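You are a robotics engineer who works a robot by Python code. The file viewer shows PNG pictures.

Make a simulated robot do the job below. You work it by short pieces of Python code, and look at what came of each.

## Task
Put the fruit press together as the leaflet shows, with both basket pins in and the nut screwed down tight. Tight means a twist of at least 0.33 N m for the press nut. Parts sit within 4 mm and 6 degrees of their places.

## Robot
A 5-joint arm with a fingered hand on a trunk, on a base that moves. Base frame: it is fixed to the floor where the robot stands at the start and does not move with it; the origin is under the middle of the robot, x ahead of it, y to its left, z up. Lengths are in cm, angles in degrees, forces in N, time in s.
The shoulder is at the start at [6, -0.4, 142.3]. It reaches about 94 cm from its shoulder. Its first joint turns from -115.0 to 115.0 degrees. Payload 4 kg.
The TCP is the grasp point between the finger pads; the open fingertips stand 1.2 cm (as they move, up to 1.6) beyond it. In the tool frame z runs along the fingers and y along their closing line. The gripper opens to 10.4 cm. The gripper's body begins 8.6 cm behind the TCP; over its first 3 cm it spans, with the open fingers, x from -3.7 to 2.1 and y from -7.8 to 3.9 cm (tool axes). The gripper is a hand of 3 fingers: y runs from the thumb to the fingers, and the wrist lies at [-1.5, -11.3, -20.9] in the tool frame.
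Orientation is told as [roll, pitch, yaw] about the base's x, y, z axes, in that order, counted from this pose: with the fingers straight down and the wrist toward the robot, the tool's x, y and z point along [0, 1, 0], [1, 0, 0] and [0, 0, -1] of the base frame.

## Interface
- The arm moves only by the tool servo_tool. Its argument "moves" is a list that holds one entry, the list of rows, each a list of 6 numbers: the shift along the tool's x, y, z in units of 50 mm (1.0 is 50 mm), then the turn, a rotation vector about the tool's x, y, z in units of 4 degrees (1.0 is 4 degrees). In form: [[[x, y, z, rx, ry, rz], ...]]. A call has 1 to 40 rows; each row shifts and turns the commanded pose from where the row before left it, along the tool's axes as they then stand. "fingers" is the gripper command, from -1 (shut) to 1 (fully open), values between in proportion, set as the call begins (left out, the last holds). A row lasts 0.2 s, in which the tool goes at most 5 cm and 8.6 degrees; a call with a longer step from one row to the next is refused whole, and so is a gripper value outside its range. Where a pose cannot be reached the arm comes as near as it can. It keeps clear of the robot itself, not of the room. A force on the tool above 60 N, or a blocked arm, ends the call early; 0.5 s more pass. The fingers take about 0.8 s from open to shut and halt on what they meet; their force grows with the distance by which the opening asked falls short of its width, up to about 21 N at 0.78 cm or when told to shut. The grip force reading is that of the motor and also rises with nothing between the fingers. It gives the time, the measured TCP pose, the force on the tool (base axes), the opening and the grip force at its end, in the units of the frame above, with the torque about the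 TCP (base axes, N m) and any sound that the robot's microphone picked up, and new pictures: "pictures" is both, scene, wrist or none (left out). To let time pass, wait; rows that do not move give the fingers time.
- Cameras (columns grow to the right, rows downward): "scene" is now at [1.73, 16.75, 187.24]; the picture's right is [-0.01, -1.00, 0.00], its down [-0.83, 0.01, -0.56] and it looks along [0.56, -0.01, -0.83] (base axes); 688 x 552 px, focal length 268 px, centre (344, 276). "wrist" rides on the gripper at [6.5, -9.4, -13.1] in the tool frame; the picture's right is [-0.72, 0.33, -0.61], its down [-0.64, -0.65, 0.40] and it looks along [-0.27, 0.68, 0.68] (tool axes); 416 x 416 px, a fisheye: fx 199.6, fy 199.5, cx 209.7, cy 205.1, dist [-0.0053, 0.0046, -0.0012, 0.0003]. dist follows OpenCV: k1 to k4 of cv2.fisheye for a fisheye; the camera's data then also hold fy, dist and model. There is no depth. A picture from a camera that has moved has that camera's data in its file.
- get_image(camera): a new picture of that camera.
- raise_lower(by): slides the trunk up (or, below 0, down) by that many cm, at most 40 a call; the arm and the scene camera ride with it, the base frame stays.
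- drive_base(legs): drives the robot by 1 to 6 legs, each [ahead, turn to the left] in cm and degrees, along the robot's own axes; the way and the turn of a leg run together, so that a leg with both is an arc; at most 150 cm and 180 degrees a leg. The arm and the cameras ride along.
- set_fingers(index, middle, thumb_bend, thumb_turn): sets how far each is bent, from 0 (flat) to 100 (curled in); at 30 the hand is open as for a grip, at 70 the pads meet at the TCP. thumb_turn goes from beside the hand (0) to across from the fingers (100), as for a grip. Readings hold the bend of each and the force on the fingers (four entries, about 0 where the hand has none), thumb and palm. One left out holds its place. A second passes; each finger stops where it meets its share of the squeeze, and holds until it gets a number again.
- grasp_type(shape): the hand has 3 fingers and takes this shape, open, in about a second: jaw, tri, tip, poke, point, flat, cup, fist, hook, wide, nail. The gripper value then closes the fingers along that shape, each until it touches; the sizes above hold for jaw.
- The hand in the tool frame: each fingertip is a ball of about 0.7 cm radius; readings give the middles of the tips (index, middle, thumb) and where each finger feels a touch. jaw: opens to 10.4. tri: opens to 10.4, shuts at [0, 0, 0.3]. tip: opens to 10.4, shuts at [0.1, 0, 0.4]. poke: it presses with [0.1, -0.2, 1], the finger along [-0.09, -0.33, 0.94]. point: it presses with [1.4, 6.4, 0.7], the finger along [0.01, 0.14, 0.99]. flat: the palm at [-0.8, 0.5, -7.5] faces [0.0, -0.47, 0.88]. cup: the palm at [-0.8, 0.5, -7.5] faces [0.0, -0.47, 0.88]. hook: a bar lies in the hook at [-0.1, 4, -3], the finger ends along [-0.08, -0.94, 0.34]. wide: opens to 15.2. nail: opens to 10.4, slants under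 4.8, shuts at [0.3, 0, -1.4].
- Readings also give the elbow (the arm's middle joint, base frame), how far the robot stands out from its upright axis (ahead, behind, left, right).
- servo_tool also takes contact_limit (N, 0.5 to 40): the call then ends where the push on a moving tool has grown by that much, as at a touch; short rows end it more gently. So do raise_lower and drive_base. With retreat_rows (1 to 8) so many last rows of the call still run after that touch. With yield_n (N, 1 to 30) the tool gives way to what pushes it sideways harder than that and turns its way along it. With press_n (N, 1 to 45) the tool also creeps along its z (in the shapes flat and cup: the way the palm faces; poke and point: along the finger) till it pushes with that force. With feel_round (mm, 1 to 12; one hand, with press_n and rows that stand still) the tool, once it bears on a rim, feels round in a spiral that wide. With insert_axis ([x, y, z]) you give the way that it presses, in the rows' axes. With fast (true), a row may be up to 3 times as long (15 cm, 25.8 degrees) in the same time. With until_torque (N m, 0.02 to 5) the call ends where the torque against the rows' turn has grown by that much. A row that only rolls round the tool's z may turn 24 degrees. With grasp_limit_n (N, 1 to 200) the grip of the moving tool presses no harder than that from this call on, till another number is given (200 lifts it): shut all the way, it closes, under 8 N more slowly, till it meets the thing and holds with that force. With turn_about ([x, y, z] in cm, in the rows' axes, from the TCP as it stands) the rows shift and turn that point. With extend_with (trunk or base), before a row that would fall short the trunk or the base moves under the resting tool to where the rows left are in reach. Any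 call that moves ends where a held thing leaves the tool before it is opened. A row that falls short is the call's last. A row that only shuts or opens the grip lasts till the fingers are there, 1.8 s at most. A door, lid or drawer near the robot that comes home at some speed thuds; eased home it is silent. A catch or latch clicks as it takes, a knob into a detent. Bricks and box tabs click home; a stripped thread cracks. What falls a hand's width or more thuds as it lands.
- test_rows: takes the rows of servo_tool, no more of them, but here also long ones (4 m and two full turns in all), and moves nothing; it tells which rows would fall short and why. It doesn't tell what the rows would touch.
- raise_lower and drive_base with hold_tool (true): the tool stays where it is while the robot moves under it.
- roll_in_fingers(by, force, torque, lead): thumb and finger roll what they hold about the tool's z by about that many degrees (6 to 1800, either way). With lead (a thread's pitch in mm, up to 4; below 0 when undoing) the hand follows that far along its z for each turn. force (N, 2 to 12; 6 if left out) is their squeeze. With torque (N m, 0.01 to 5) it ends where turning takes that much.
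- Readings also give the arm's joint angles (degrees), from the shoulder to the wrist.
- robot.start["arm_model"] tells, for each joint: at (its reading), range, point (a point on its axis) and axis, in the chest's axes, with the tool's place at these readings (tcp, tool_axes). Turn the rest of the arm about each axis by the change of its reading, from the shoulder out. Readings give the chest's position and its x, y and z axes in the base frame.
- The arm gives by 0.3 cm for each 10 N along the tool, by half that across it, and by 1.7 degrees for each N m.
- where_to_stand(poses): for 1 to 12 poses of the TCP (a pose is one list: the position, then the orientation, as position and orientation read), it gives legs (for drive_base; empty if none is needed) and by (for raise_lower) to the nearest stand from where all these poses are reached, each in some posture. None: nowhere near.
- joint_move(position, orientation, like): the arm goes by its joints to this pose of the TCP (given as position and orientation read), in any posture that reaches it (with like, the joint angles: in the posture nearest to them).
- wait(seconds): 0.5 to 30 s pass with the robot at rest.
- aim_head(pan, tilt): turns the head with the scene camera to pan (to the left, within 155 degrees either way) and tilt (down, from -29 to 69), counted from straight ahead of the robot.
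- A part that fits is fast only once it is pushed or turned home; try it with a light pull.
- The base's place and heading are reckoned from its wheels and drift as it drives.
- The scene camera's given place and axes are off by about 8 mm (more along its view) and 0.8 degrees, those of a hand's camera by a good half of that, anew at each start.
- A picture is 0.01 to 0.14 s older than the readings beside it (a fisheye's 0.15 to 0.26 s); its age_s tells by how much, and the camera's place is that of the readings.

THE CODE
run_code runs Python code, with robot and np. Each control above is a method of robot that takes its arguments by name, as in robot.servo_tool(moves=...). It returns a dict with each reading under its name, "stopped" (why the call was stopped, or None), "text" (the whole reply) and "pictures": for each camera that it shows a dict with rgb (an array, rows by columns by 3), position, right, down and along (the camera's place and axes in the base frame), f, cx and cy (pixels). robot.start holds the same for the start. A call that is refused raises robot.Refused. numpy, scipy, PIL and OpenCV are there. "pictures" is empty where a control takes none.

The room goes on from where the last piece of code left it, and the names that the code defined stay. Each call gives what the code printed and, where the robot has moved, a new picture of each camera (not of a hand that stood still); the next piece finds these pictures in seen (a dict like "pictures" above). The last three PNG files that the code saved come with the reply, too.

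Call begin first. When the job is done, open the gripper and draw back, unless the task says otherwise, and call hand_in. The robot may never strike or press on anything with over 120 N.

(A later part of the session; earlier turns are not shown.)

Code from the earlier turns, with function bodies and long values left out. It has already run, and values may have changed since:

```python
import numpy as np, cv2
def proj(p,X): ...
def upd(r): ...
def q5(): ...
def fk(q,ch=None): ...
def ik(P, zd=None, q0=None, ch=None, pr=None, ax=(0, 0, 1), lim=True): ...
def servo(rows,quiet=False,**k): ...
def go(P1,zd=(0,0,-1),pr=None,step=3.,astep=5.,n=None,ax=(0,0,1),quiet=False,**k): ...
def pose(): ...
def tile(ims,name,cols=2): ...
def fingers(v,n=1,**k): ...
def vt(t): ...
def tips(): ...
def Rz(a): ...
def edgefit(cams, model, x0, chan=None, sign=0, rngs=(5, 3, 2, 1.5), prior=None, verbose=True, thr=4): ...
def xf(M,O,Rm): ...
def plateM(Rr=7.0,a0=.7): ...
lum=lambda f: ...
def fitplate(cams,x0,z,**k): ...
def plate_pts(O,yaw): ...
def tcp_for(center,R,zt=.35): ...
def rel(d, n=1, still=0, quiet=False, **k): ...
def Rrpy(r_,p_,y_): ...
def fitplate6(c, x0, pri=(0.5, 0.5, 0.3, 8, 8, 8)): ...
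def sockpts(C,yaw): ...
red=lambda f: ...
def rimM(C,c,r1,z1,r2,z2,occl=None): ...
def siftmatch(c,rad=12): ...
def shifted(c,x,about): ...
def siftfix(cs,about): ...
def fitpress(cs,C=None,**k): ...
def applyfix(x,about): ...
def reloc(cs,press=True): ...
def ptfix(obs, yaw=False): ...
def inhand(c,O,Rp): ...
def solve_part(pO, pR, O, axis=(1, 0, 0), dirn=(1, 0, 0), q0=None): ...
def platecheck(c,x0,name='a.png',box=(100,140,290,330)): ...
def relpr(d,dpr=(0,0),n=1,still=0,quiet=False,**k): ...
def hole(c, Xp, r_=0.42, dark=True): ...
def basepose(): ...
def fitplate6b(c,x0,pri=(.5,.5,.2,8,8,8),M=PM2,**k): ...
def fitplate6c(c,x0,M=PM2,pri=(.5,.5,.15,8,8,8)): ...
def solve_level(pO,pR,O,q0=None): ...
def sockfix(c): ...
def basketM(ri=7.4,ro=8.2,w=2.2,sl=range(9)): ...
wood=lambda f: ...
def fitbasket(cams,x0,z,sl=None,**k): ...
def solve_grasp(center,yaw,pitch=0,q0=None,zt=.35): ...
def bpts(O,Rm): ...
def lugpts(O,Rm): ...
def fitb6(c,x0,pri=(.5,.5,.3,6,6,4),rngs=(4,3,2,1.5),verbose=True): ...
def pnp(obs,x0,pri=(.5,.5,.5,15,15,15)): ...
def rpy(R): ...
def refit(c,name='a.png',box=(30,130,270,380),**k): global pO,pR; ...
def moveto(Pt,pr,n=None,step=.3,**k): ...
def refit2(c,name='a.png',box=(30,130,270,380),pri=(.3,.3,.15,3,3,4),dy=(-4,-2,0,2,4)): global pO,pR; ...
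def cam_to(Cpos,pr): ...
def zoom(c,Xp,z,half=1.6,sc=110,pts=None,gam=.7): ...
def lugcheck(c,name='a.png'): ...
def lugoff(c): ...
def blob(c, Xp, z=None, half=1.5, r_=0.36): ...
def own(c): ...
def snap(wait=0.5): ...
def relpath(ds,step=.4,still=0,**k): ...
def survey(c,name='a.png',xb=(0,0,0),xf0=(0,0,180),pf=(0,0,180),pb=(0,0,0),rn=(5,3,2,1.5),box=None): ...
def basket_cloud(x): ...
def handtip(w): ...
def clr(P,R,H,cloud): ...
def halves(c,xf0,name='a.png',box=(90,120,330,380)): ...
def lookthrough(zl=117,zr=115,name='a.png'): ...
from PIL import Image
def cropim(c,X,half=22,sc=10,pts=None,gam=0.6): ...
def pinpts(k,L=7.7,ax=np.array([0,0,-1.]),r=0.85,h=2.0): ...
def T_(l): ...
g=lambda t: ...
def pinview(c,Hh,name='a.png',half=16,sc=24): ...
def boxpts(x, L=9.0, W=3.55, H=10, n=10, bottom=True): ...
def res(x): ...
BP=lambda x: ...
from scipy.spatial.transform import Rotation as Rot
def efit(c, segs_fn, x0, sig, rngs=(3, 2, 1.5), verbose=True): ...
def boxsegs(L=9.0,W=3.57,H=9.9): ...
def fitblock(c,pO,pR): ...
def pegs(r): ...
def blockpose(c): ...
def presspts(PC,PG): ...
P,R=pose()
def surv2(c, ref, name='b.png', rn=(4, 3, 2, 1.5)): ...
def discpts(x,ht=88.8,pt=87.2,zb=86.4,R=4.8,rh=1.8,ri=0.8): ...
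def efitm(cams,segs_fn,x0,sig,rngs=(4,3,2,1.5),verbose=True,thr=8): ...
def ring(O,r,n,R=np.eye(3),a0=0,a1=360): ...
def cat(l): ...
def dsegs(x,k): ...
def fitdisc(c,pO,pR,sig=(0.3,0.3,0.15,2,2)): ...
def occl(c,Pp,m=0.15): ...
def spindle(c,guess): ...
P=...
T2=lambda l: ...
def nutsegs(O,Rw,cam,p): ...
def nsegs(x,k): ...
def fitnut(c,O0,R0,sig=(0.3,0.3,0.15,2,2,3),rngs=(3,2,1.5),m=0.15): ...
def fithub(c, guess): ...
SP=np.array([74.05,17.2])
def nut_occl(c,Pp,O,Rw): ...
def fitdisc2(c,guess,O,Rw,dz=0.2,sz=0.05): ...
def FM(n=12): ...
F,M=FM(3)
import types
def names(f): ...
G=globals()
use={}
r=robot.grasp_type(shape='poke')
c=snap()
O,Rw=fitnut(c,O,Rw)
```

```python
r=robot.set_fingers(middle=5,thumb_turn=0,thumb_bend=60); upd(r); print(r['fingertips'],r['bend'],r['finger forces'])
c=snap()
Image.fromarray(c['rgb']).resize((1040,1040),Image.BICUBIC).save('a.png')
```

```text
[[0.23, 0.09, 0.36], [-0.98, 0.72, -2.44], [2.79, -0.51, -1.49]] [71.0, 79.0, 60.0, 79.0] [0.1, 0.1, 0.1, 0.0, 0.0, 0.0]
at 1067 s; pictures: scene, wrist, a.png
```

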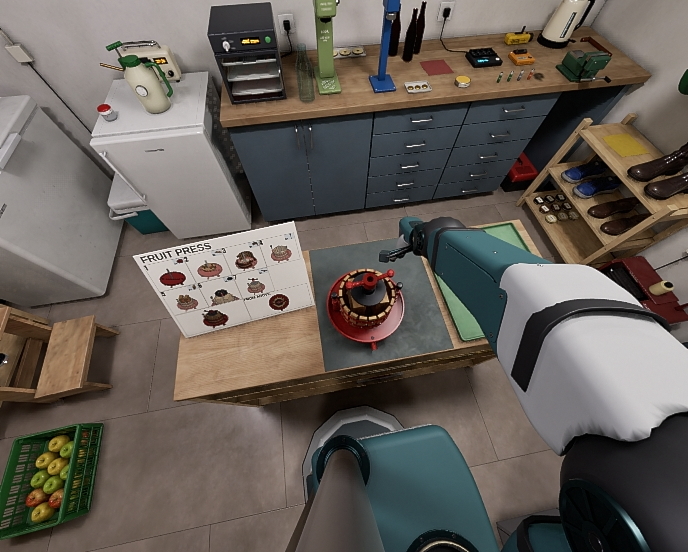

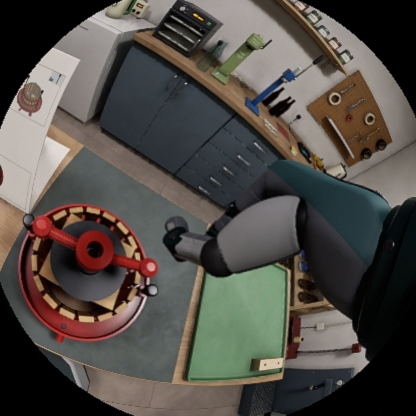

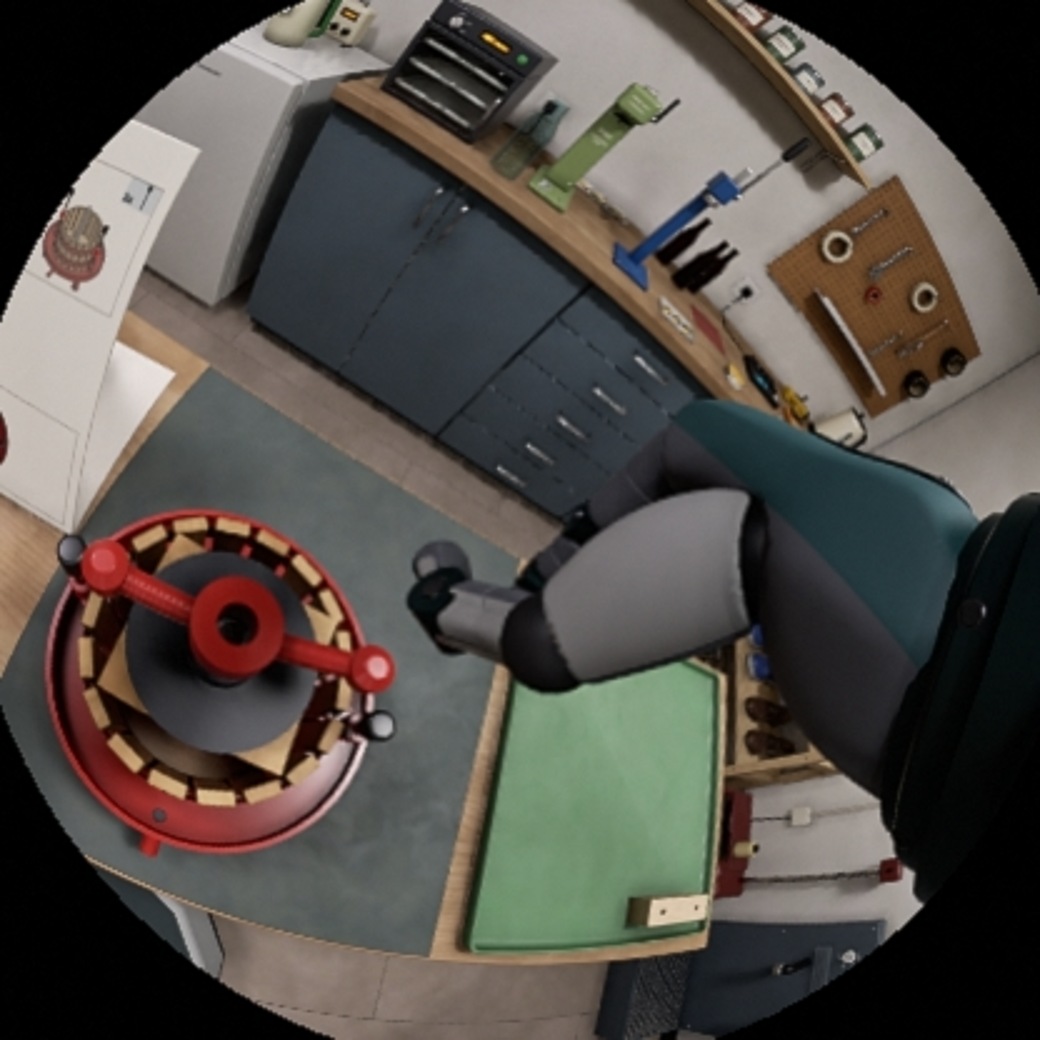

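```python
print(r['text'][:300])
for i in range(3):
    r=robot.wait(seconds=1.5); upd(r); print(r['fingertips'],r['bend'],r['finger forces'])
c=snap()
Image.fromarray(c['rgb']).resize((1040,1040),Image.BICUBIC).save('a.png')
```

```text
time: 1066.4
position: [70.0, 35.11, 115.07]
orientation: [0.1, -0.1, 10.4]
contact_force: [0.6, -0.1, 0.1]
mean force: [-0.25, -0.11, 0.07]
moment: [-0.02, -0.01, 0.0]
grip_width: 1.66
grasp_force: 0.0
shape: fingers
bend: [71.0, 79.0, 60.0, 79.0]
finger forces: [0.1, 0.1, 0.1, 0.0, 0.0, 0.0]
finge
[[0.23, 0.09, 0.36], [-1.17, 6.8, -0.51], [6.23, -1.92, -1.46]] [71.0, 26.0, 60.0, 55.0] [0.0, 0.0, 0.0, 0.0, 0.0, 0.0]
[[0.23, 0.09, 0.36], [-1.11, 8.97, -0.84], [9.14, -0.38, -4.9]] [71.0, 11.0, 60.0, 18.0] [0.0, 0.0, 0.0, 0.1, 0.0, 0.1]
[[0.23, 0.09, 0.36], [-1.13, 9.89, -1.34], [9.49, 0.06, -6.02]] [71.0, 5.0, 39.0, 18.0] [0.1, 0.0, 0.0, 0.1, 0.0, 0.1]
at 1072 s; pictures: scene, wrist, a.png
```

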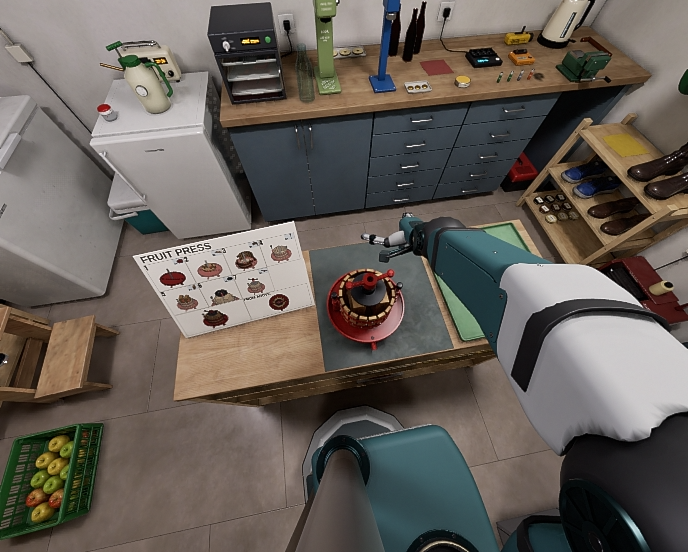

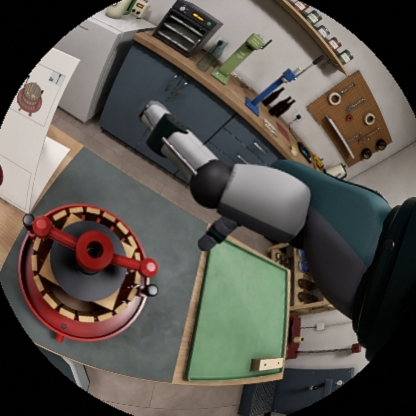

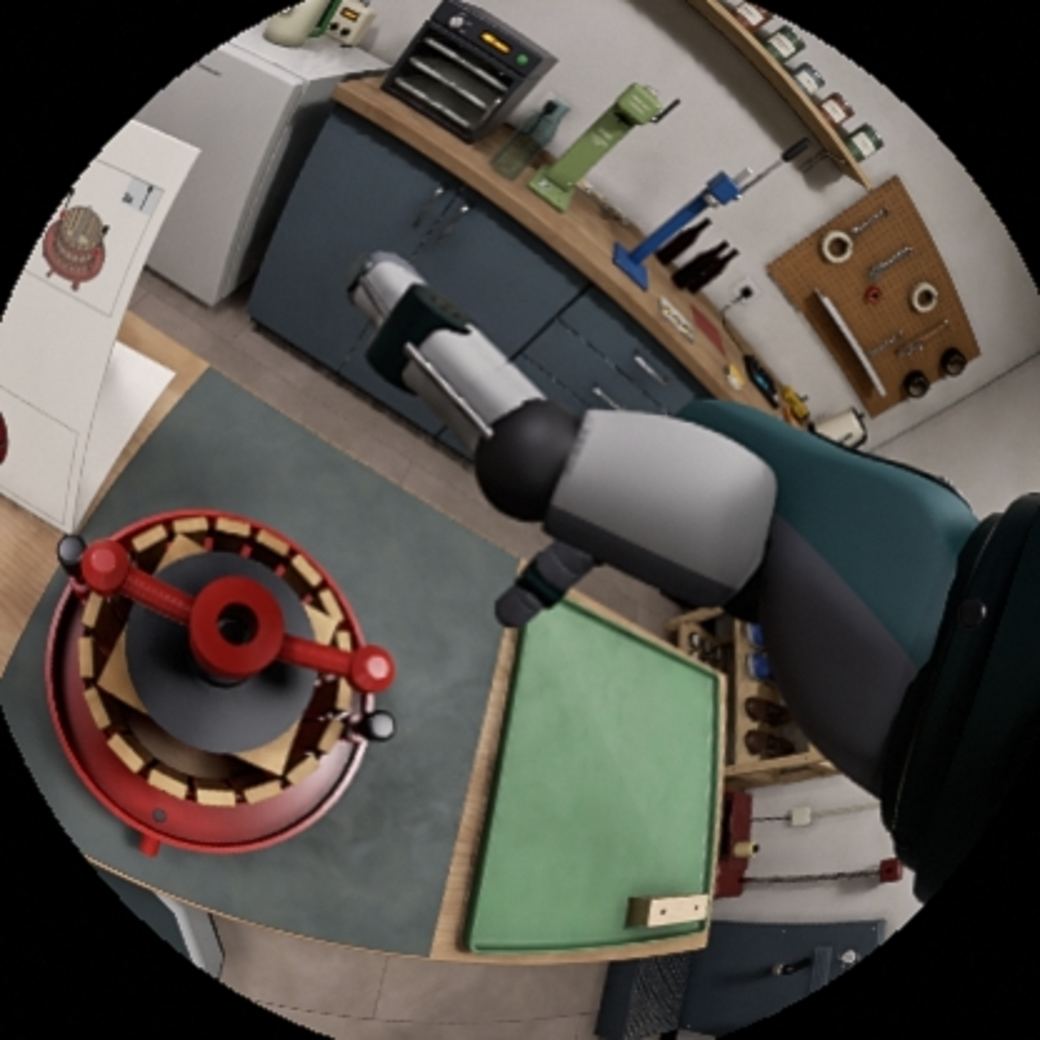

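```python
r=robot.wait(seconds=2); upd(r); print(r['fingertips'],r['bend'])
TT=np.array(r['fingertips'][0]); TT=np.array([0.22,0.15,0.38])
PRW=(128,0)
import cv2
HMASK=np.zeros((416,416),np.uint8)
cv2.fillPoly(HMASK,[np.array([(130,105),(160,92),(215,150),(275,155),(416,190),(416,416),(340,416),(335,290),(295,245),(240,240),(215,256),(200,256),(193,243),(205,222),(185,200),(140,150)],np.int32)],1)
occl_model=occl
def occl(c,Pp,m=0.15):
    uv=np.array([proj(c,p) for p in Pp]); ij=np.clip(np.round(uv).astype(int),0,415)
    return (HMASK[ij[:,1],ij[:,0]]>0)|(np.hypot(uv[:,0]-208,uv[:,1]-208)>228)|(uv[:,0]<2)
def tippos(): 
    P,R=pose(); return P+R@TT
def rows_rel(ds,pr=None):
    pr=pr or PRW
    q=q5(); Pc,Rc=fk(q); Pst=Pc.copy(); rows=[]
    prc=(q[1]+q[2]+q[3],q[4])
    for d in ds:
        q,e=ik(Pst+d,pr=prc,q0=q); assert e<1e-3
        Pn,Rn=fk(q); rows.append([float(v) for v in np.r_[Rc.T@(Pn-Pc)/5,np.degrees(Rot.from_matrix(Rc.T@Rn).as_rotvec())/4]]); Pc,Rc=Pn,Rn
    return rows
def onring(a,z,rr=3.9): return np.r_[SP+rr*np.array([np.cos(np.radians(a)),np.sin(np.radians(a))]),z]
def tipgo(X,**k):
    q,_=ik(X,pr=PRW); return go(X-fk(q)[1]@TT,pr=PRW,**k)
SP=np.array([74.0,17.27])
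tipgo(onring(-40,113),quiet=True)
c=snap(); O,Rw=fitnut(c,O,Rz(98.2)); print(O,rpy(Rw))
SP=O[:2].copy(); ZN=O[2]
i1=cropim(c,O,half=80,sc=4,pts=fitnut.pts,gam=0.7)
tipgo(onring(-40,110.5),quiet=True)
tipgo(onring(-40,108.3),step=0.5,contact_limit=2)
c=snap(); O,Rw=fitnut(c,O,Rw); print(O,rpy(Rw),tippos())
i2=cropim(c,O,half=80,sc=4,pts=fitnut.pts+[tippos()],gam=0.7)
tile([i1,i2],'a.png')
```

```text
[[0.23, 0.09, 0.36], [-1.13, 9.89, -1.34], [9.77, 0.29, -6.9]] [71.0, 5.0, 39.0, 12.0]
efitm [ 0.13 -0.05 -0.19 -0.09 -0.02 -0.21] n 89 med 0.16
[ 74.04  17.31 108.92] [-0.09 -0.02 97.99]
t 1078.0 P [ 76.71  14.52 108.74] o [ -0.1 -14.8  -5.9] F [ 0.6 -0.7  0.9] M [-0.04  0.05  0.05] w 10.8 gf 0.1 ff [0.0, 0.0, 0.1, 0.0, 0.0, 0.0] q [-84.   29.6 120.6 -22.2   0. ] stop None
efitm [-0.04 -0.01  0.05 -0.34  0.    0.07] n 84 med 0.29
[ 74.06  17.28 108.96] [-0.44 -0.02 98.06] [ 77.    14.73 108.39]
at 1078 s; pictures: scene, wrist, a.png
```

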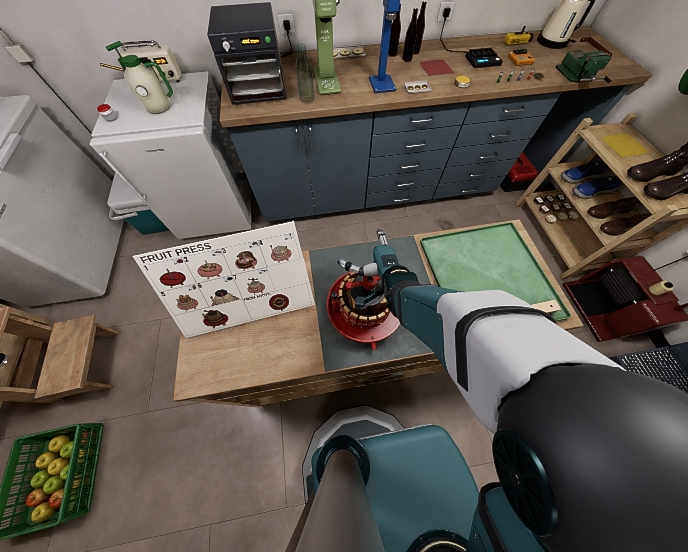

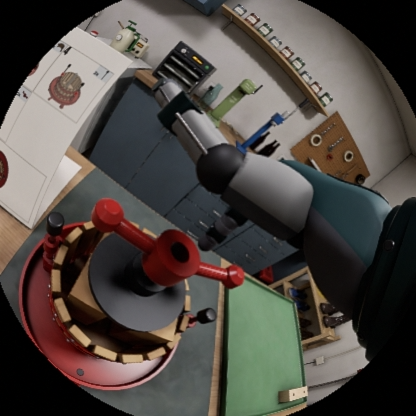

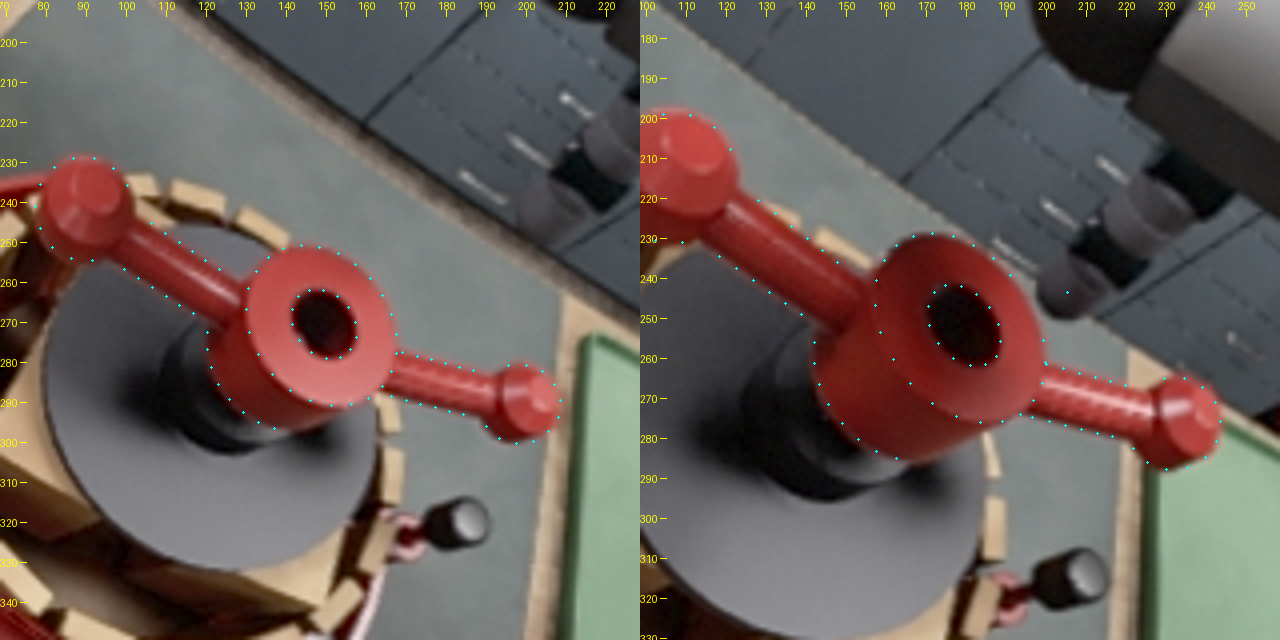

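```python
ST8={'a':-40.,'yaw':-82.}
def tipang(prev):
    t=tippos(); a=np.degrees(np.arctan2(t[1]-SP[1],t[0]-SP[0])); return a+360*np.round((prev-a)/360)
def wind(da,z1,lim=2.5,step=12,rr=3.9,**k):
    t0=tippos(); a0=tipang(ST8['a']); r0=np.hypot(*(t0[:2]-SP)); n=int(np.ceil(abs(da)/step)); ds=[]
    for i in range(1,n+1):
        f=i/n; g=min(1,i/3)
        ds.append(onring(a0-da*f,t0[2]+(z1-t0[2])*f,r0+(rr-r0)*g)-t0)
    r=servo(rows_rel(ds),contact_limit=lim,**k)
    m=None
    if r['stopped']:
        import re
        m=re.search(r'row (\d+)',r['stopped'])
    exp=a0-da*(int(m.group(1))/n if m else 1)
    ST8['a']=tipang(exp); t=tippos(); print('tip angle',round(ST8['a'],1),'r',np.hypot(*(t[:2]-SP)).round(2),'z',t[2].round(2))
    return r
def nutlook(zg,yaw=None,name='a.png'):
    c=snap(); y=ST8['a']-19 if yaw is None else yaw
    O,Rw=fitnut(c,np.r_[SP,zg],Rz(y),sig=(0.15,0.15,0.2,1.5,1.5,6),rngs=(6,4,3,2,1.5))
    yy=np.degrees(np.arctan2(Rw[1,0],Rw[0,0])); yy+=360*np.round((y-yy)/360); ST8['yaw']=yy
    print('nut',O,'yaw',round(yy,1),'turned',round(-82-yy,1),'tilt',np.degrees(Rw[:2,2]))
    im=cropim(c,O,half=90,sc=4 if name is None else 5,pts=fitnut.pts+[tippos()],gam=0.7)
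    if name: im.save(name)
    return c,O,Rw,im
r=wind(110,108.3)
c,O,Rw,im=nutlook(108.9)
```

```text
t 1082.0 P [ 70.49  15.33 108.66] o [ -0.1 -14.9  -5.8] F [ 0.8 -1.2 -1.3] M [-0.02 -0.   -0.03] w 11.42 gf 0.6 ff [1.3, 0.1, 0.1, 0.0, 0.1, 0.0] q [-84.   23.4 133.  -28.4  -0.2] stop None
   | touch: [[0.73, 0.08, 0.41], -, -]
tip angle -151.4 r 3.75 z 108.33
efitm [-0.02 -0.04 -0.03  0.58  0.06  3.59] n 30 med 0.28
nut [ 74.05  17.36 108.87] yaw -166.8 turned 84.8 tilt [-0.18  0.56]
at 1082 s; pictures: scene, wrist, a.png
```

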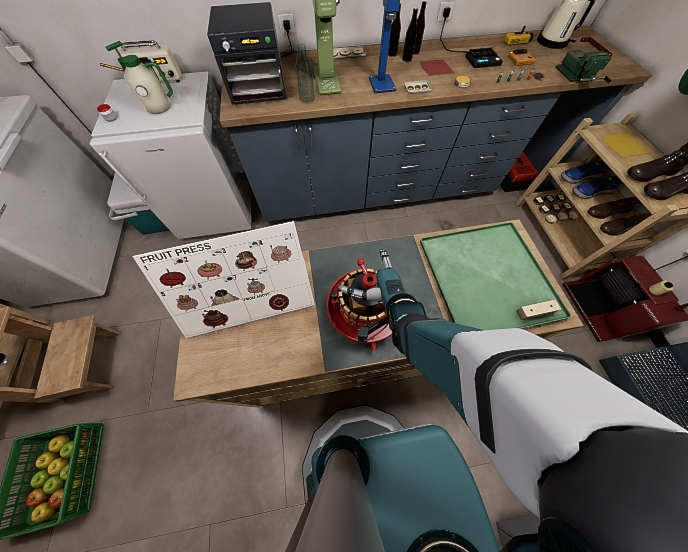

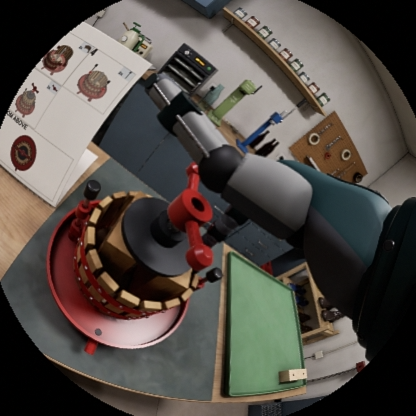

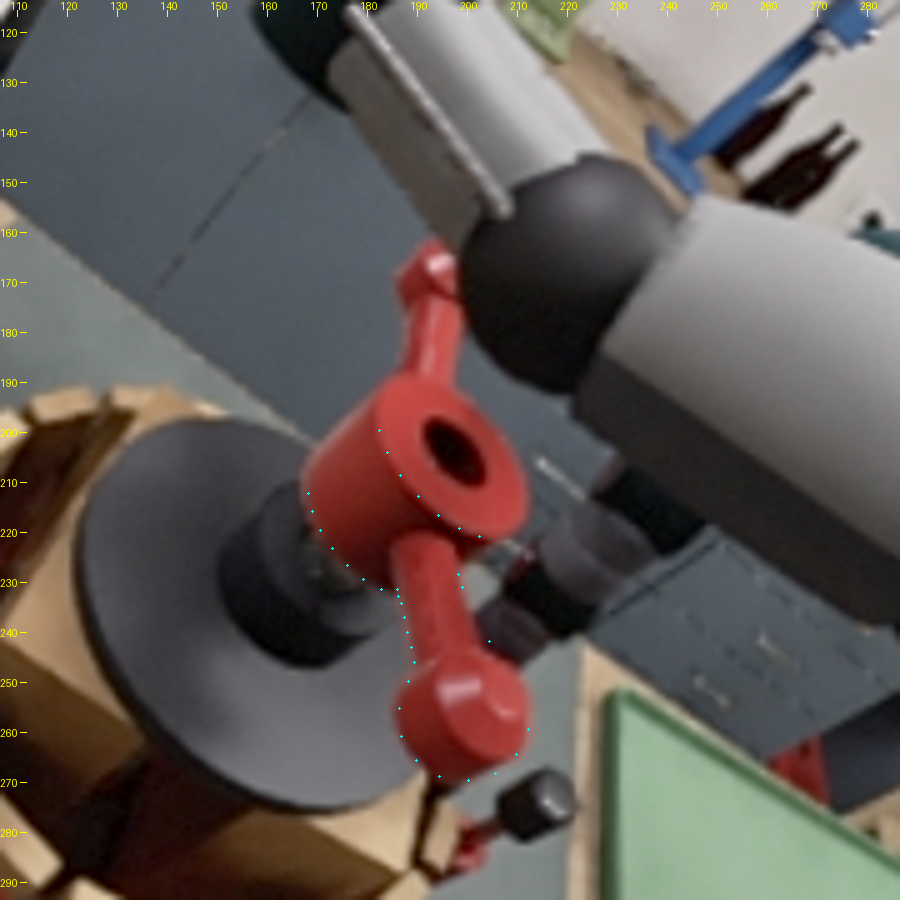

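```python
r=wind(125,108.2)
if not r['stopped']: r=wind(145,108.1)
c,O,Rw,im=nutlook(108.65,yaw=ST8['a']-16)
```

```text
t 1086.3 P [ 74.1   20.97 108.53] o [  0.1 -14.9   0.6] F [-0.2 -1.   0.2] M [ 0.01 -0.05  0.03] w 11.39 gf 1.1 ff [1.3, 0.1, 0.0, 0.0, 0.0, 0.0] q [-90.4  27.1 126.  -24.9   0. ] stop None
   | touch: [[-0.18, 0.39, 0.4], -, -]
tip angle -274.4 r 3.89 z 108.2
t 1090.6 P [ 75.83  13.67 108.47] o [ -0.1 -14.9  -6.9] F [1.  1.9 1.2] M [ 0.01  0.02 -0.01] w 11.49 gf 1.0 ff [1.3, 0.0, 0.1, 0.1, 0.0, 0.1] q [-83.   29.2 122.3 -23.5  -0.1] stop None
   | touch: [[-0.04, -0.35, 0.23], -, -]
tip angle -419.3 r 4.02 z 108.14
efitm [-0.04 -0.03 -0.1   0.11  0.13 -1.34] n 83 med 0.23
nut [ 74.    17.35 108.55] yaw -436.6 turned 354.6 tilt [-0.08 -0.15]
at 1091 s; pictures: scene, wrist, a.png
```

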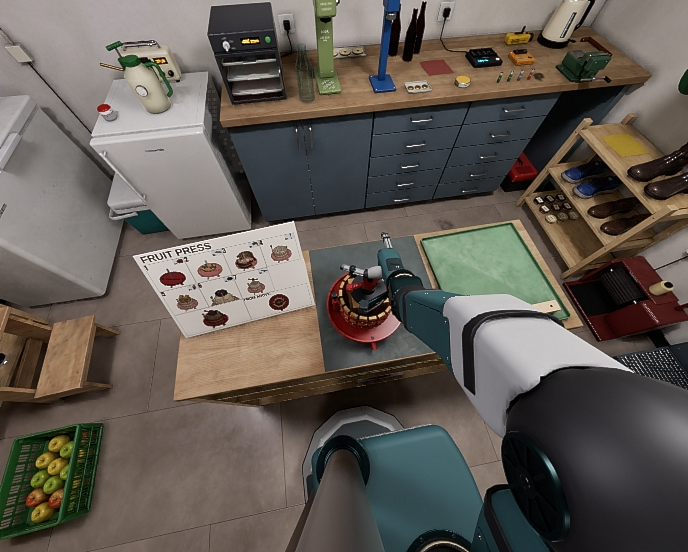

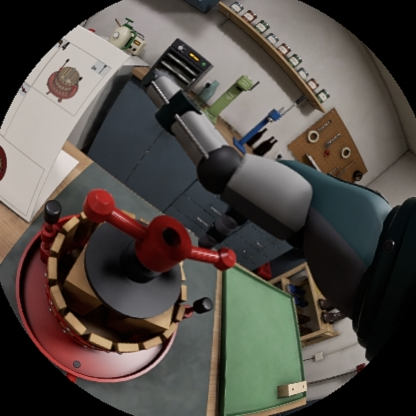

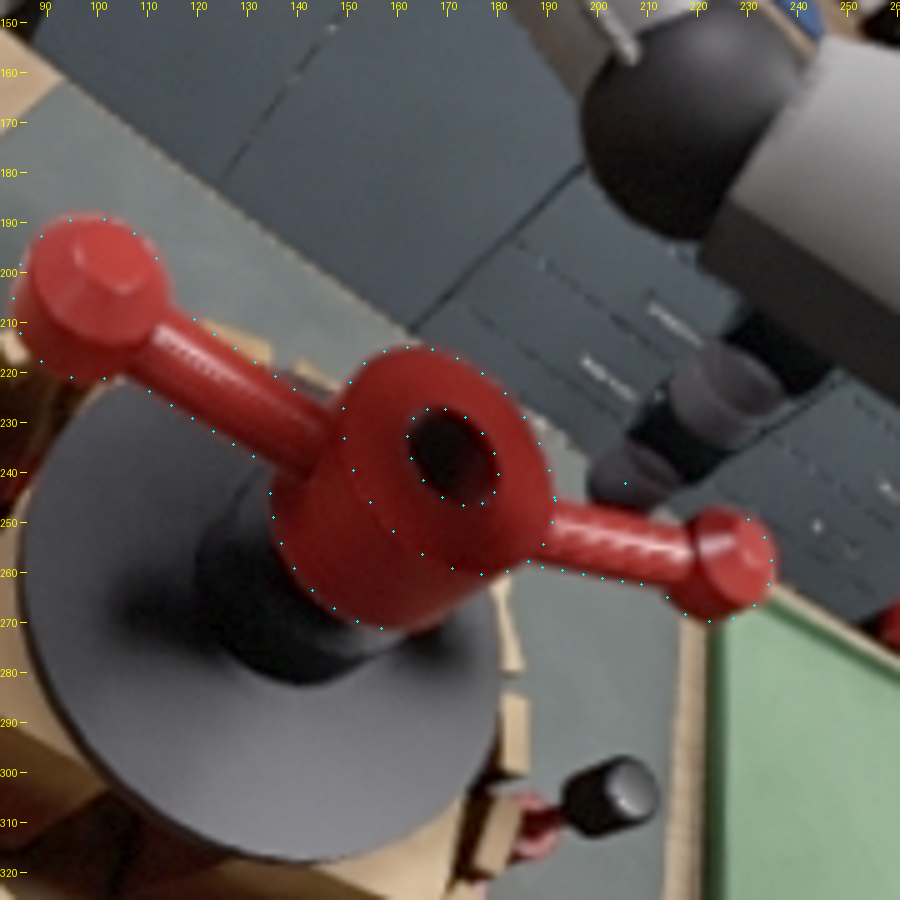

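```python
z=108.55; ims=[]
for k in range(2):
    r=wind(180,z-0.19-0.6,lim=3)
    if r['stopped']: break
    r=wind(180,z-0.38-0.6,lim=3)
    if r['stopped']: break
    c,O,Rw,im=nutlook(z-0.38,yaw=ST8['a']-17,name=None); z=O[2]; ims.append(im)
if ims: tile(ims,'a.png')
```

```text
t 1096.4 P [ 71.81  20.52 107.91] o [ -0.1 -15.1   0. ] F [-0.2 -0.1  0. ] M [-0.01  0.   -0.01] w 11.41 gf 0.7 ff [1.3, 0.1, 0.0, 0.0, 0.0, 0.1] q [-89.9  26.  130.4 -28.4   0. ] stop None
   | touch: [[0.47, 0.73, 0.45], -, -]
tip angle -599.9 r 3.96 z 107.58
t 1101.7 P [ 75.8   13.7  108.05] o [ -0.1 -14.7  -6.8] F [ 0.1  0.3 -0.6] M [-0.   -0.03 -0.02] w 11.49 gf 1.1 ff [1.2, 0.0, 0.0, 0.0, 0.0, 0.0] q [-83.   29.7 122.4 -23.9  -0.1] stop None
   | touch: [[0.01, -0.41, 0.3], -, -]
tip angle -779.4 r 3.98 z 107.72
efitm [ 0.03  0.02 -0.04 -0.17  0.51 -1.07] n 79 med 0.25
nut [ 74.06  17.29 108.13] yaw -797.4 turned 715.4 tilt [ 0.28 -0.46]
t 1107.6 P [ 71.76  20.52 107.72] o [ -0.2 -14.6   0. ] F [-1.4 -0.4  0.9] M [-0.06  0.02  0.03] w 11.43 gf 1.3 ff [1.2, 0.1, 0.1, 0.0, 0.1, 0.0] q [-89.9  26.2 130.4 -28.2  -0.1] stop None
   | touch: [[0.48, 0.69, 0.38], -, -]
tip angle -959.1 r 3.99 z 107.39
t 1112.8 P [ 75.77  13.67 107.37] o [ -0.1 -14.9  -6.7] F [2.2 1.1 0. ] M [ 0.02 -0.01  0.03] w 11.49 gf 0.4 ff [0.9, 0.0, 0.0, 0.1, 0.1, 0.0] q [-83.   30.7 122.3 -24.9  -0.1] stop None
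   | touch: [[0.0, -0.4, 0.18], -, -]
tip angle -1140.0 r 3.99 z 107.04
efitm [ 0.03  0.09  0.06 -0.49  0.28 -1.  ] n 74 med 0.24
nut [ 74.14  17.31 107.81] yaw -1158.0 turned 1076.0 tilt [ 0.54 -0.17]
at 1113 s; pictures: scene, wrist, a.png
```

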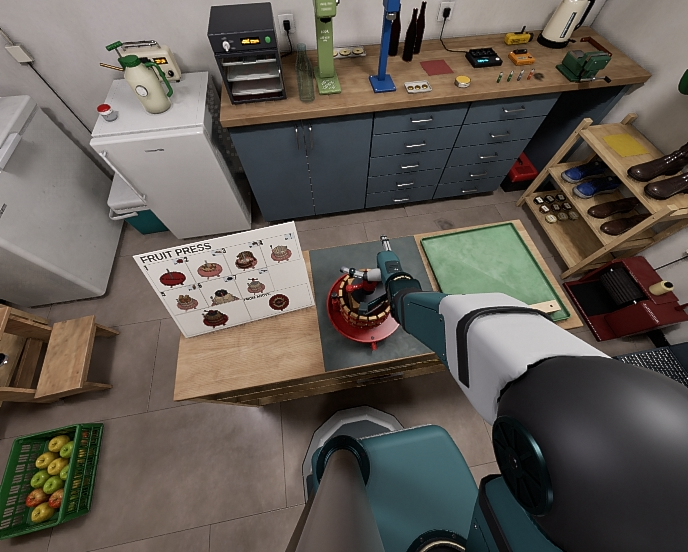

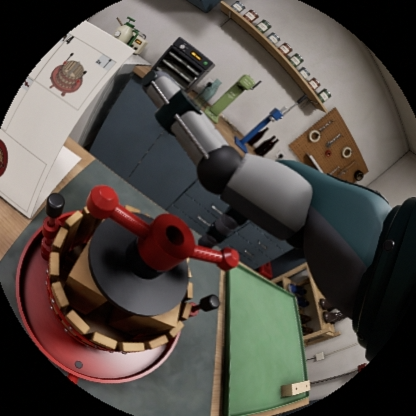

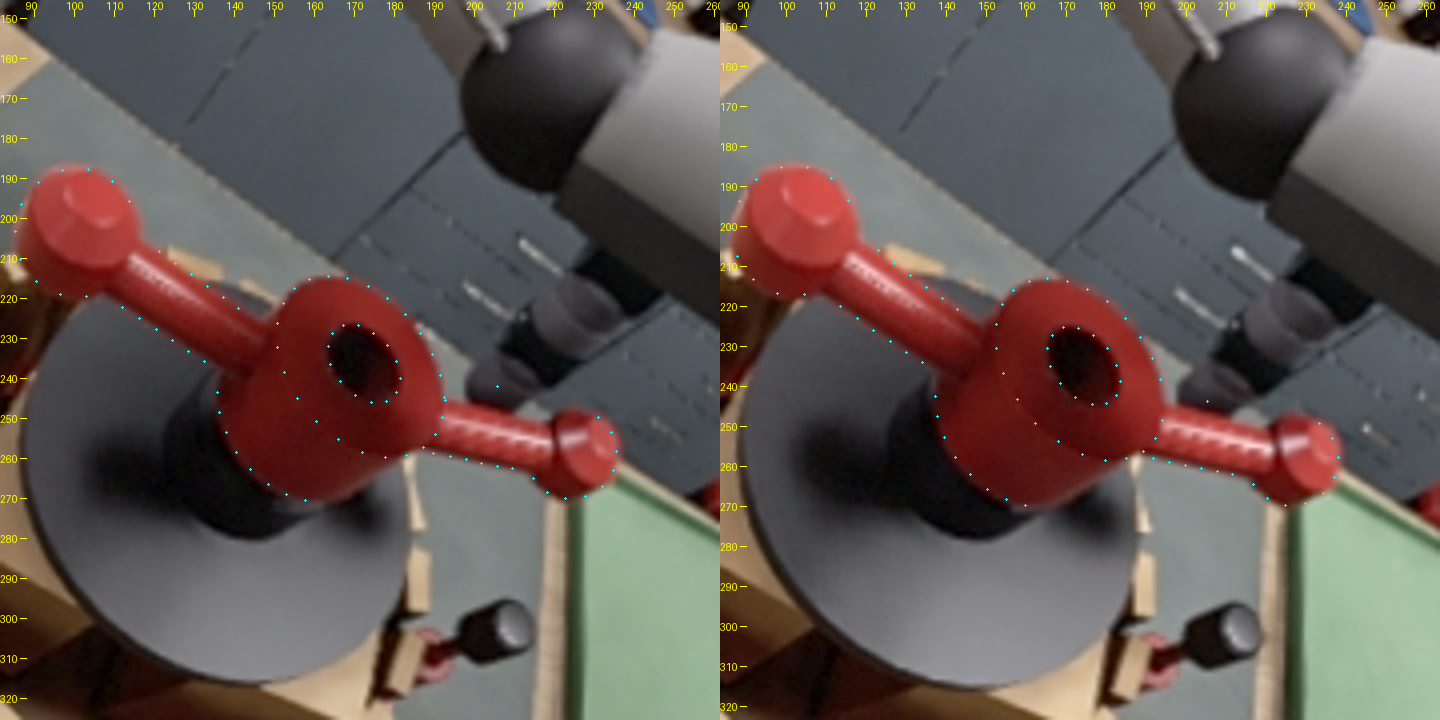

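```python
z=107.77
for k in range(5):
    z=max(z-0.195,107.05)
    r=wind(180,z-0.6,lim=2.5)
    if r['stopped']: break
c,O,Rw,im=nutlook(z,yaw=ST8['a']-17)
```

```text
t 1118.7 P [ 71.75  20.46 107.38] o [  0.1 -14.9   0.1] F [-1.  -0.7 -0.2] M [ 0.02 -0.01 -0.01] w 11.42 gf 0.6 ff [1.2, 0.1, 0.1, 0.1, 0.1, 0.0] q [-89.9  26.7 130.5 -28.9   0.1] stop None
   | touch: [[0.48, 0.66, 0.35], -, -]
tip angle -1318.7 r 3.94 z 107.05
t 1124.1 P [ 75.84  14.02 107.19] o [  0.  -15.   -6.6] F [-0.1  1.   0.3] M [-0.   -0.01 -0.01] w 11.5 gf 0.1 ff [1.2, 0.0, 0.0, 0.0, 0.0, 0.0] q [-83.3  31.1 122.1 -25.2   0. ] stop None
   | touch: [[-0.02, -0.39, 0.23], -, -]
tip angle -1496.4 r 3.72 z 106.86
t 1127.2 P [ 70.94  14.39 107.09] o [ -0.  -15.   -6.9] F [-0.5 -0.7  0.8] M [-0.02 -0.   -0.01] w 11.48 gf 0.0 ff [0.0, 0.0, 0.0, 0.1, 0.1, 0.1] q [-83.   26.8 131.8 -30.6   0. ] stop stopped in row 8: the force on the tool changed by as much as was asked; the commanded pose now lies on the row's line, as far along as the tool got
   | stopped in row 8: the force on the tool changed by as much as was asked; the commanded pose now lies on the row's line, as far along as the tool got
tip angle -1576.0 r 3.93 z 106.76
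efitm [ 0.09 -0.07  0.09 -0.57 -0.37 -2.44] n 37 med 0.32
nut [ 73.93  17.34 107.27] yaw -1595.4 turned 1513.4 tilt [ 0.58 -0.35]
at 1128 s; pictures: scene, wrist, a.png
```

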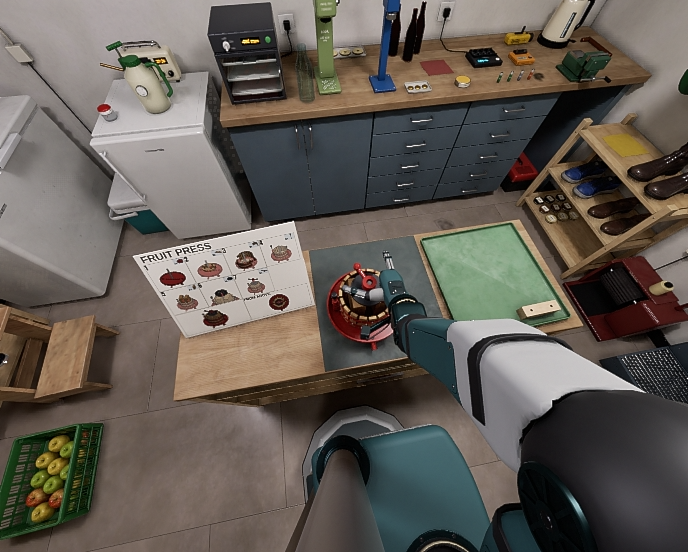

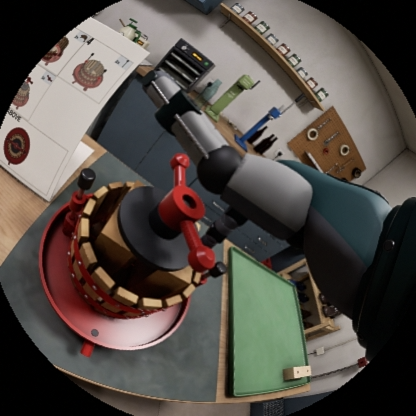

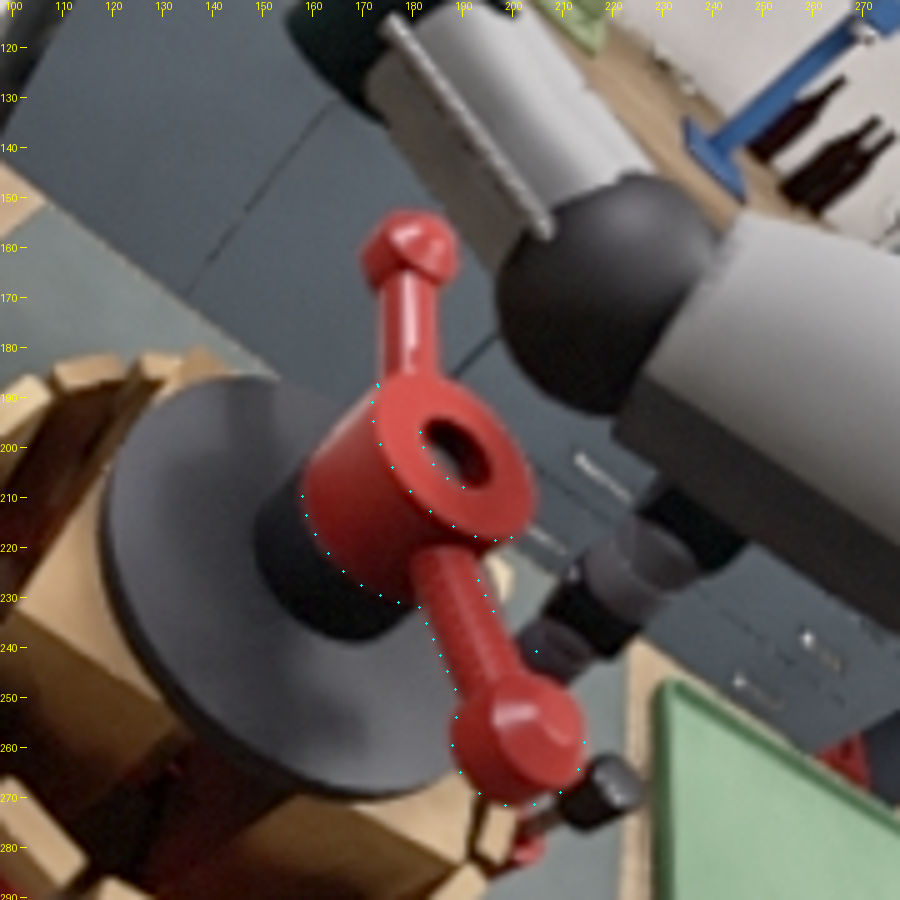

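```python
def torque(n=5):
    r=servo([[0]*6]*n,quiet=True)
    G=Rz(basepose()[2]-r['robot x, y, heading'][2]); F=G@np.array(r['mean force'])
    P,R=pose(); tc=r['touch'][0]
    X=P+R@(np.array(tc,float) if isinstance(tc,(list,tuple)) and len(tc)==3 else TT)
    d=X[:2]-SP; T=(d[0]*F[1]-d[1]*F[0])/100
    return T,F,X,r
def stepa(da,dr=0,dz=0):
    t0=tippos(); a0=tipang(ST8['a']); r0=np.hypot(*(t0[:2]-SP))
    d=onring(a0-da,t0[2]+dz,r0+dr)-t0
    n=max(1,int(np.ceil(np.linalg.norm(d)/0.15)))
    servo(rows_rel([onring(a0-da*f,t0[2]+dz*f,r0+dr*f)-t0 for f in np.arange(1,n+1)/n]),quiet=True)
    ST8['a']=tipang(a0-da)
    T,F,X,r=torque(); print('a',round(ST8['a'],1),'T',round(T,3),'F',F,'lever',np.hypot(*(X[:2]-SP)).round(2),'z',X[2].round(2),'ff',r['finger forces'][0],'tip',r['fingertips'][0],[l for l in r['text'].split('\n') if 'sound' in l or 'hear' in l])
    return T
for i in range(10):
    T=stepa(2.5)
    if T>0.17: break
c,O,Rw,im=nutlook(107.25,yaw=ST8['a']-17)
```

```text
a -1576.1 T 0.019 F [ 0.12 -0.53 -0.13] lever 3.83 z 106.57 ff 0.5 tip [0.2, 0.12, 0.31] []
a -1578.3 T 0.057 F [ 0.39 -1.56 -0.64] lever 3.81 z 106.76 ff 1.5 tip [0.2, 0.19, 0.3] []
a -1581.7 T 0.108 F [ 0.54 -2.94 -0.4 ] lever 3.87 z 106.74 ff 2.6 tip [0.24, 0.16, 0.48] []
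a -1582.0 T 0.114 F [ 1.21 -2.74 -0.26] lever 3.86 z 106.69 ff 2.5 tip [0.14, 0.22, 0.37] []
a -1584.0 T 0.114 F [ 1.06 -2.99  0.15] lever 3.68 z 106.58 ff 2.9 tip [0.14, 0.22, 0.37] []
a -1586.9 T 0.131 F [ 0.97 -3.32  0.2 ] lever 3.87 z 106.73 ff 3.4 tip [0.17, 0.42, 0.39] []
a -1590.0 T 0.135 F [ 0.63 -3.56  0.49] lever 3.86 z 106.58 ff 3.3 tip [0.14, 0.2, 0.41] []
a -1591.9 T 0.16 F [ 1.   -4.17  0.12] lever 3.78 z 106.71 ff 3.7 tip [0.22, 0.44, 0.43] []
a -1594.6 T 0.162 F [ 1.27 -4.03  0.34] lever 3.85 z 106.75 ff 3.9 tip [0.13, 0.41, 0.4] []
a -1593.8 T 0.169 F [ 1.89 -4.    0.35] lever 3.82 z 106.7 ff 4.1 tip [0.18, 0.54, 0.46] []
efitm [ 0.01 -0.13  0.01 -0.22 -0.24  1.46] n 26 med 0.42
nut [ 74.01  17.44 107.26] yaw -1609.4 turned 1527.4 tilt [ 0.27 -0.17]
at 1149 s; pictures: scene, wrist, a.png
```

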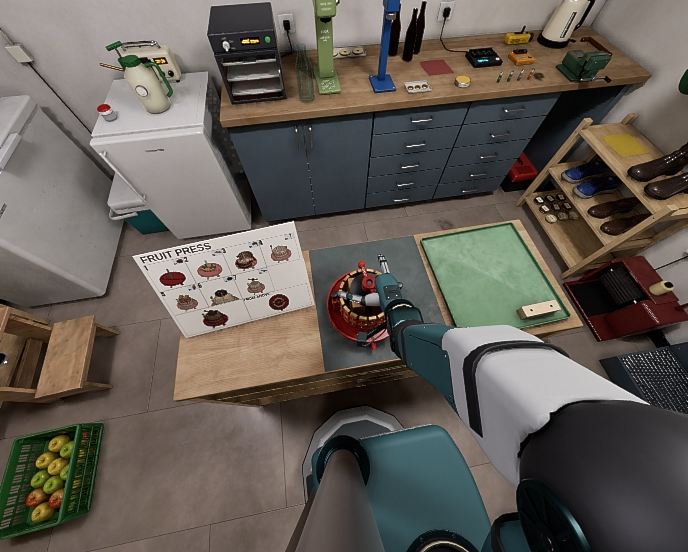

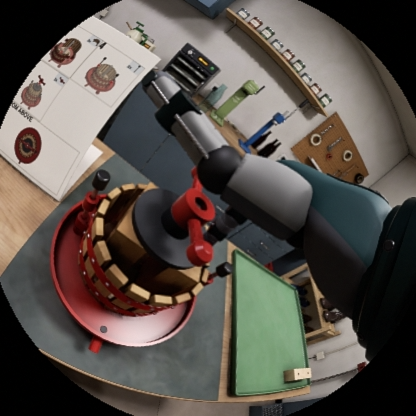

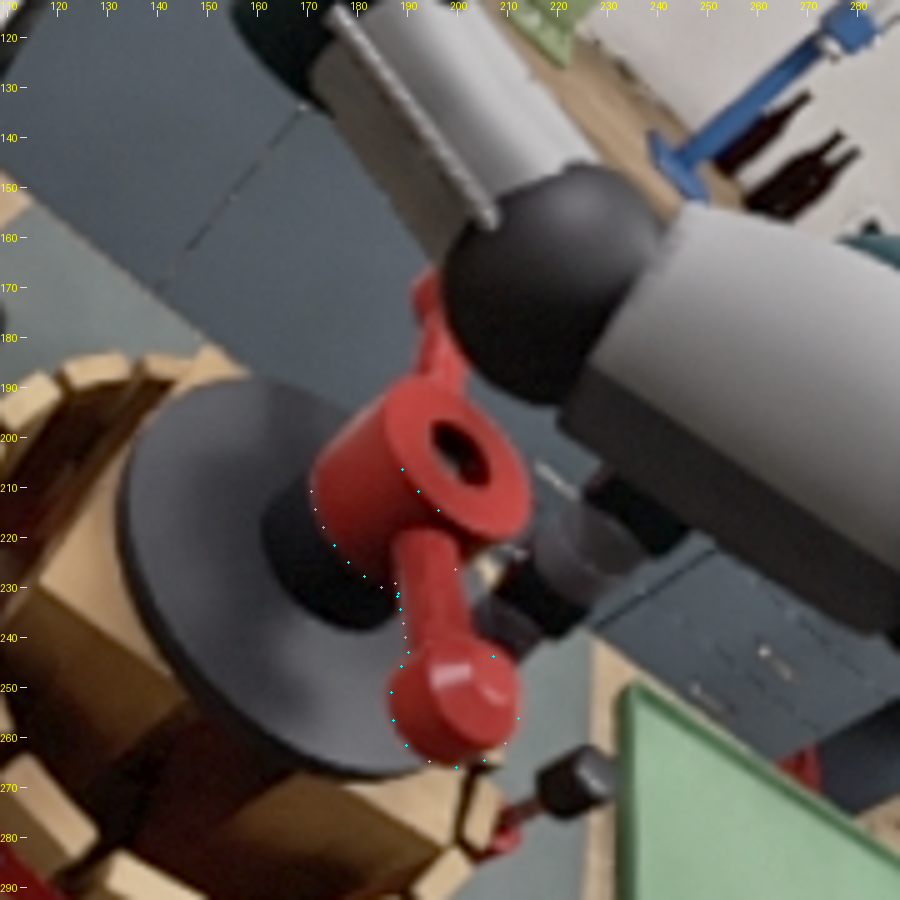

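```python
HMASK[:]=0
cv2.fillPoly(HMASK,[np.array([(140,85),(170,72),(228,140),(275,150),(416,190),(416,416),(340,416),(335,290),(295,245),(245,225),(240,240),(215,252),(203,250),(197,243),(207,222),(218,198),(195,182),(165,135)],np.int32)],1)
t0=tippos(); a0=ST8['a']
ds=[onring(a0+4,t0[2],3.9)-t0,onring(a0+8,t0[2],3.9)-t0,onring(a0+12,t0[2]+.1,4.3)-t0,onring(a0+14,t0[2]+.2,4.9)-t0,onring(a0+12,107.0,5.5)-t0,onring(a0+9,107.0,5.9)-t0]
servo(rows_rel(ds),quiet=True); ST8['a']=tipang(a0+9)
T,F,X,r=torque(); print(ST8['a'],T,F,tippos())
c,O,Rw,im0=nutlook(107.25,yaw=-1609.4,name=None)
def pressfit(c):
    x=fitdisc2(c,SP,np.r_[SP,107.25],Rz(ST8['yaw']),dz=0.15,sz=0.05); return x
pressfit(c)
for i in range(16):
    T=stepa(3.0 if i>0 else 5)
    if T>0.27: break
c,O,Rw,im=nutlook(107.25,yaw=ST8['a']-16,name=None); pressfit(c)
tile([im0,im],'a.png')
```

```text
Traceback (most recent call last):
  File "code181", line 6, in <module>
    T,F,X,r=torque(); print(ST8['a'],T,F,tippos())
            ~~~~~~^^
  File "code180", line 4, in torque
    P,R=pose(); tc=r['touch'][0]
                   ~^^^^^^^^^
KeyError: 'touch'
at 1152 s; pictures: scene, wrist
```

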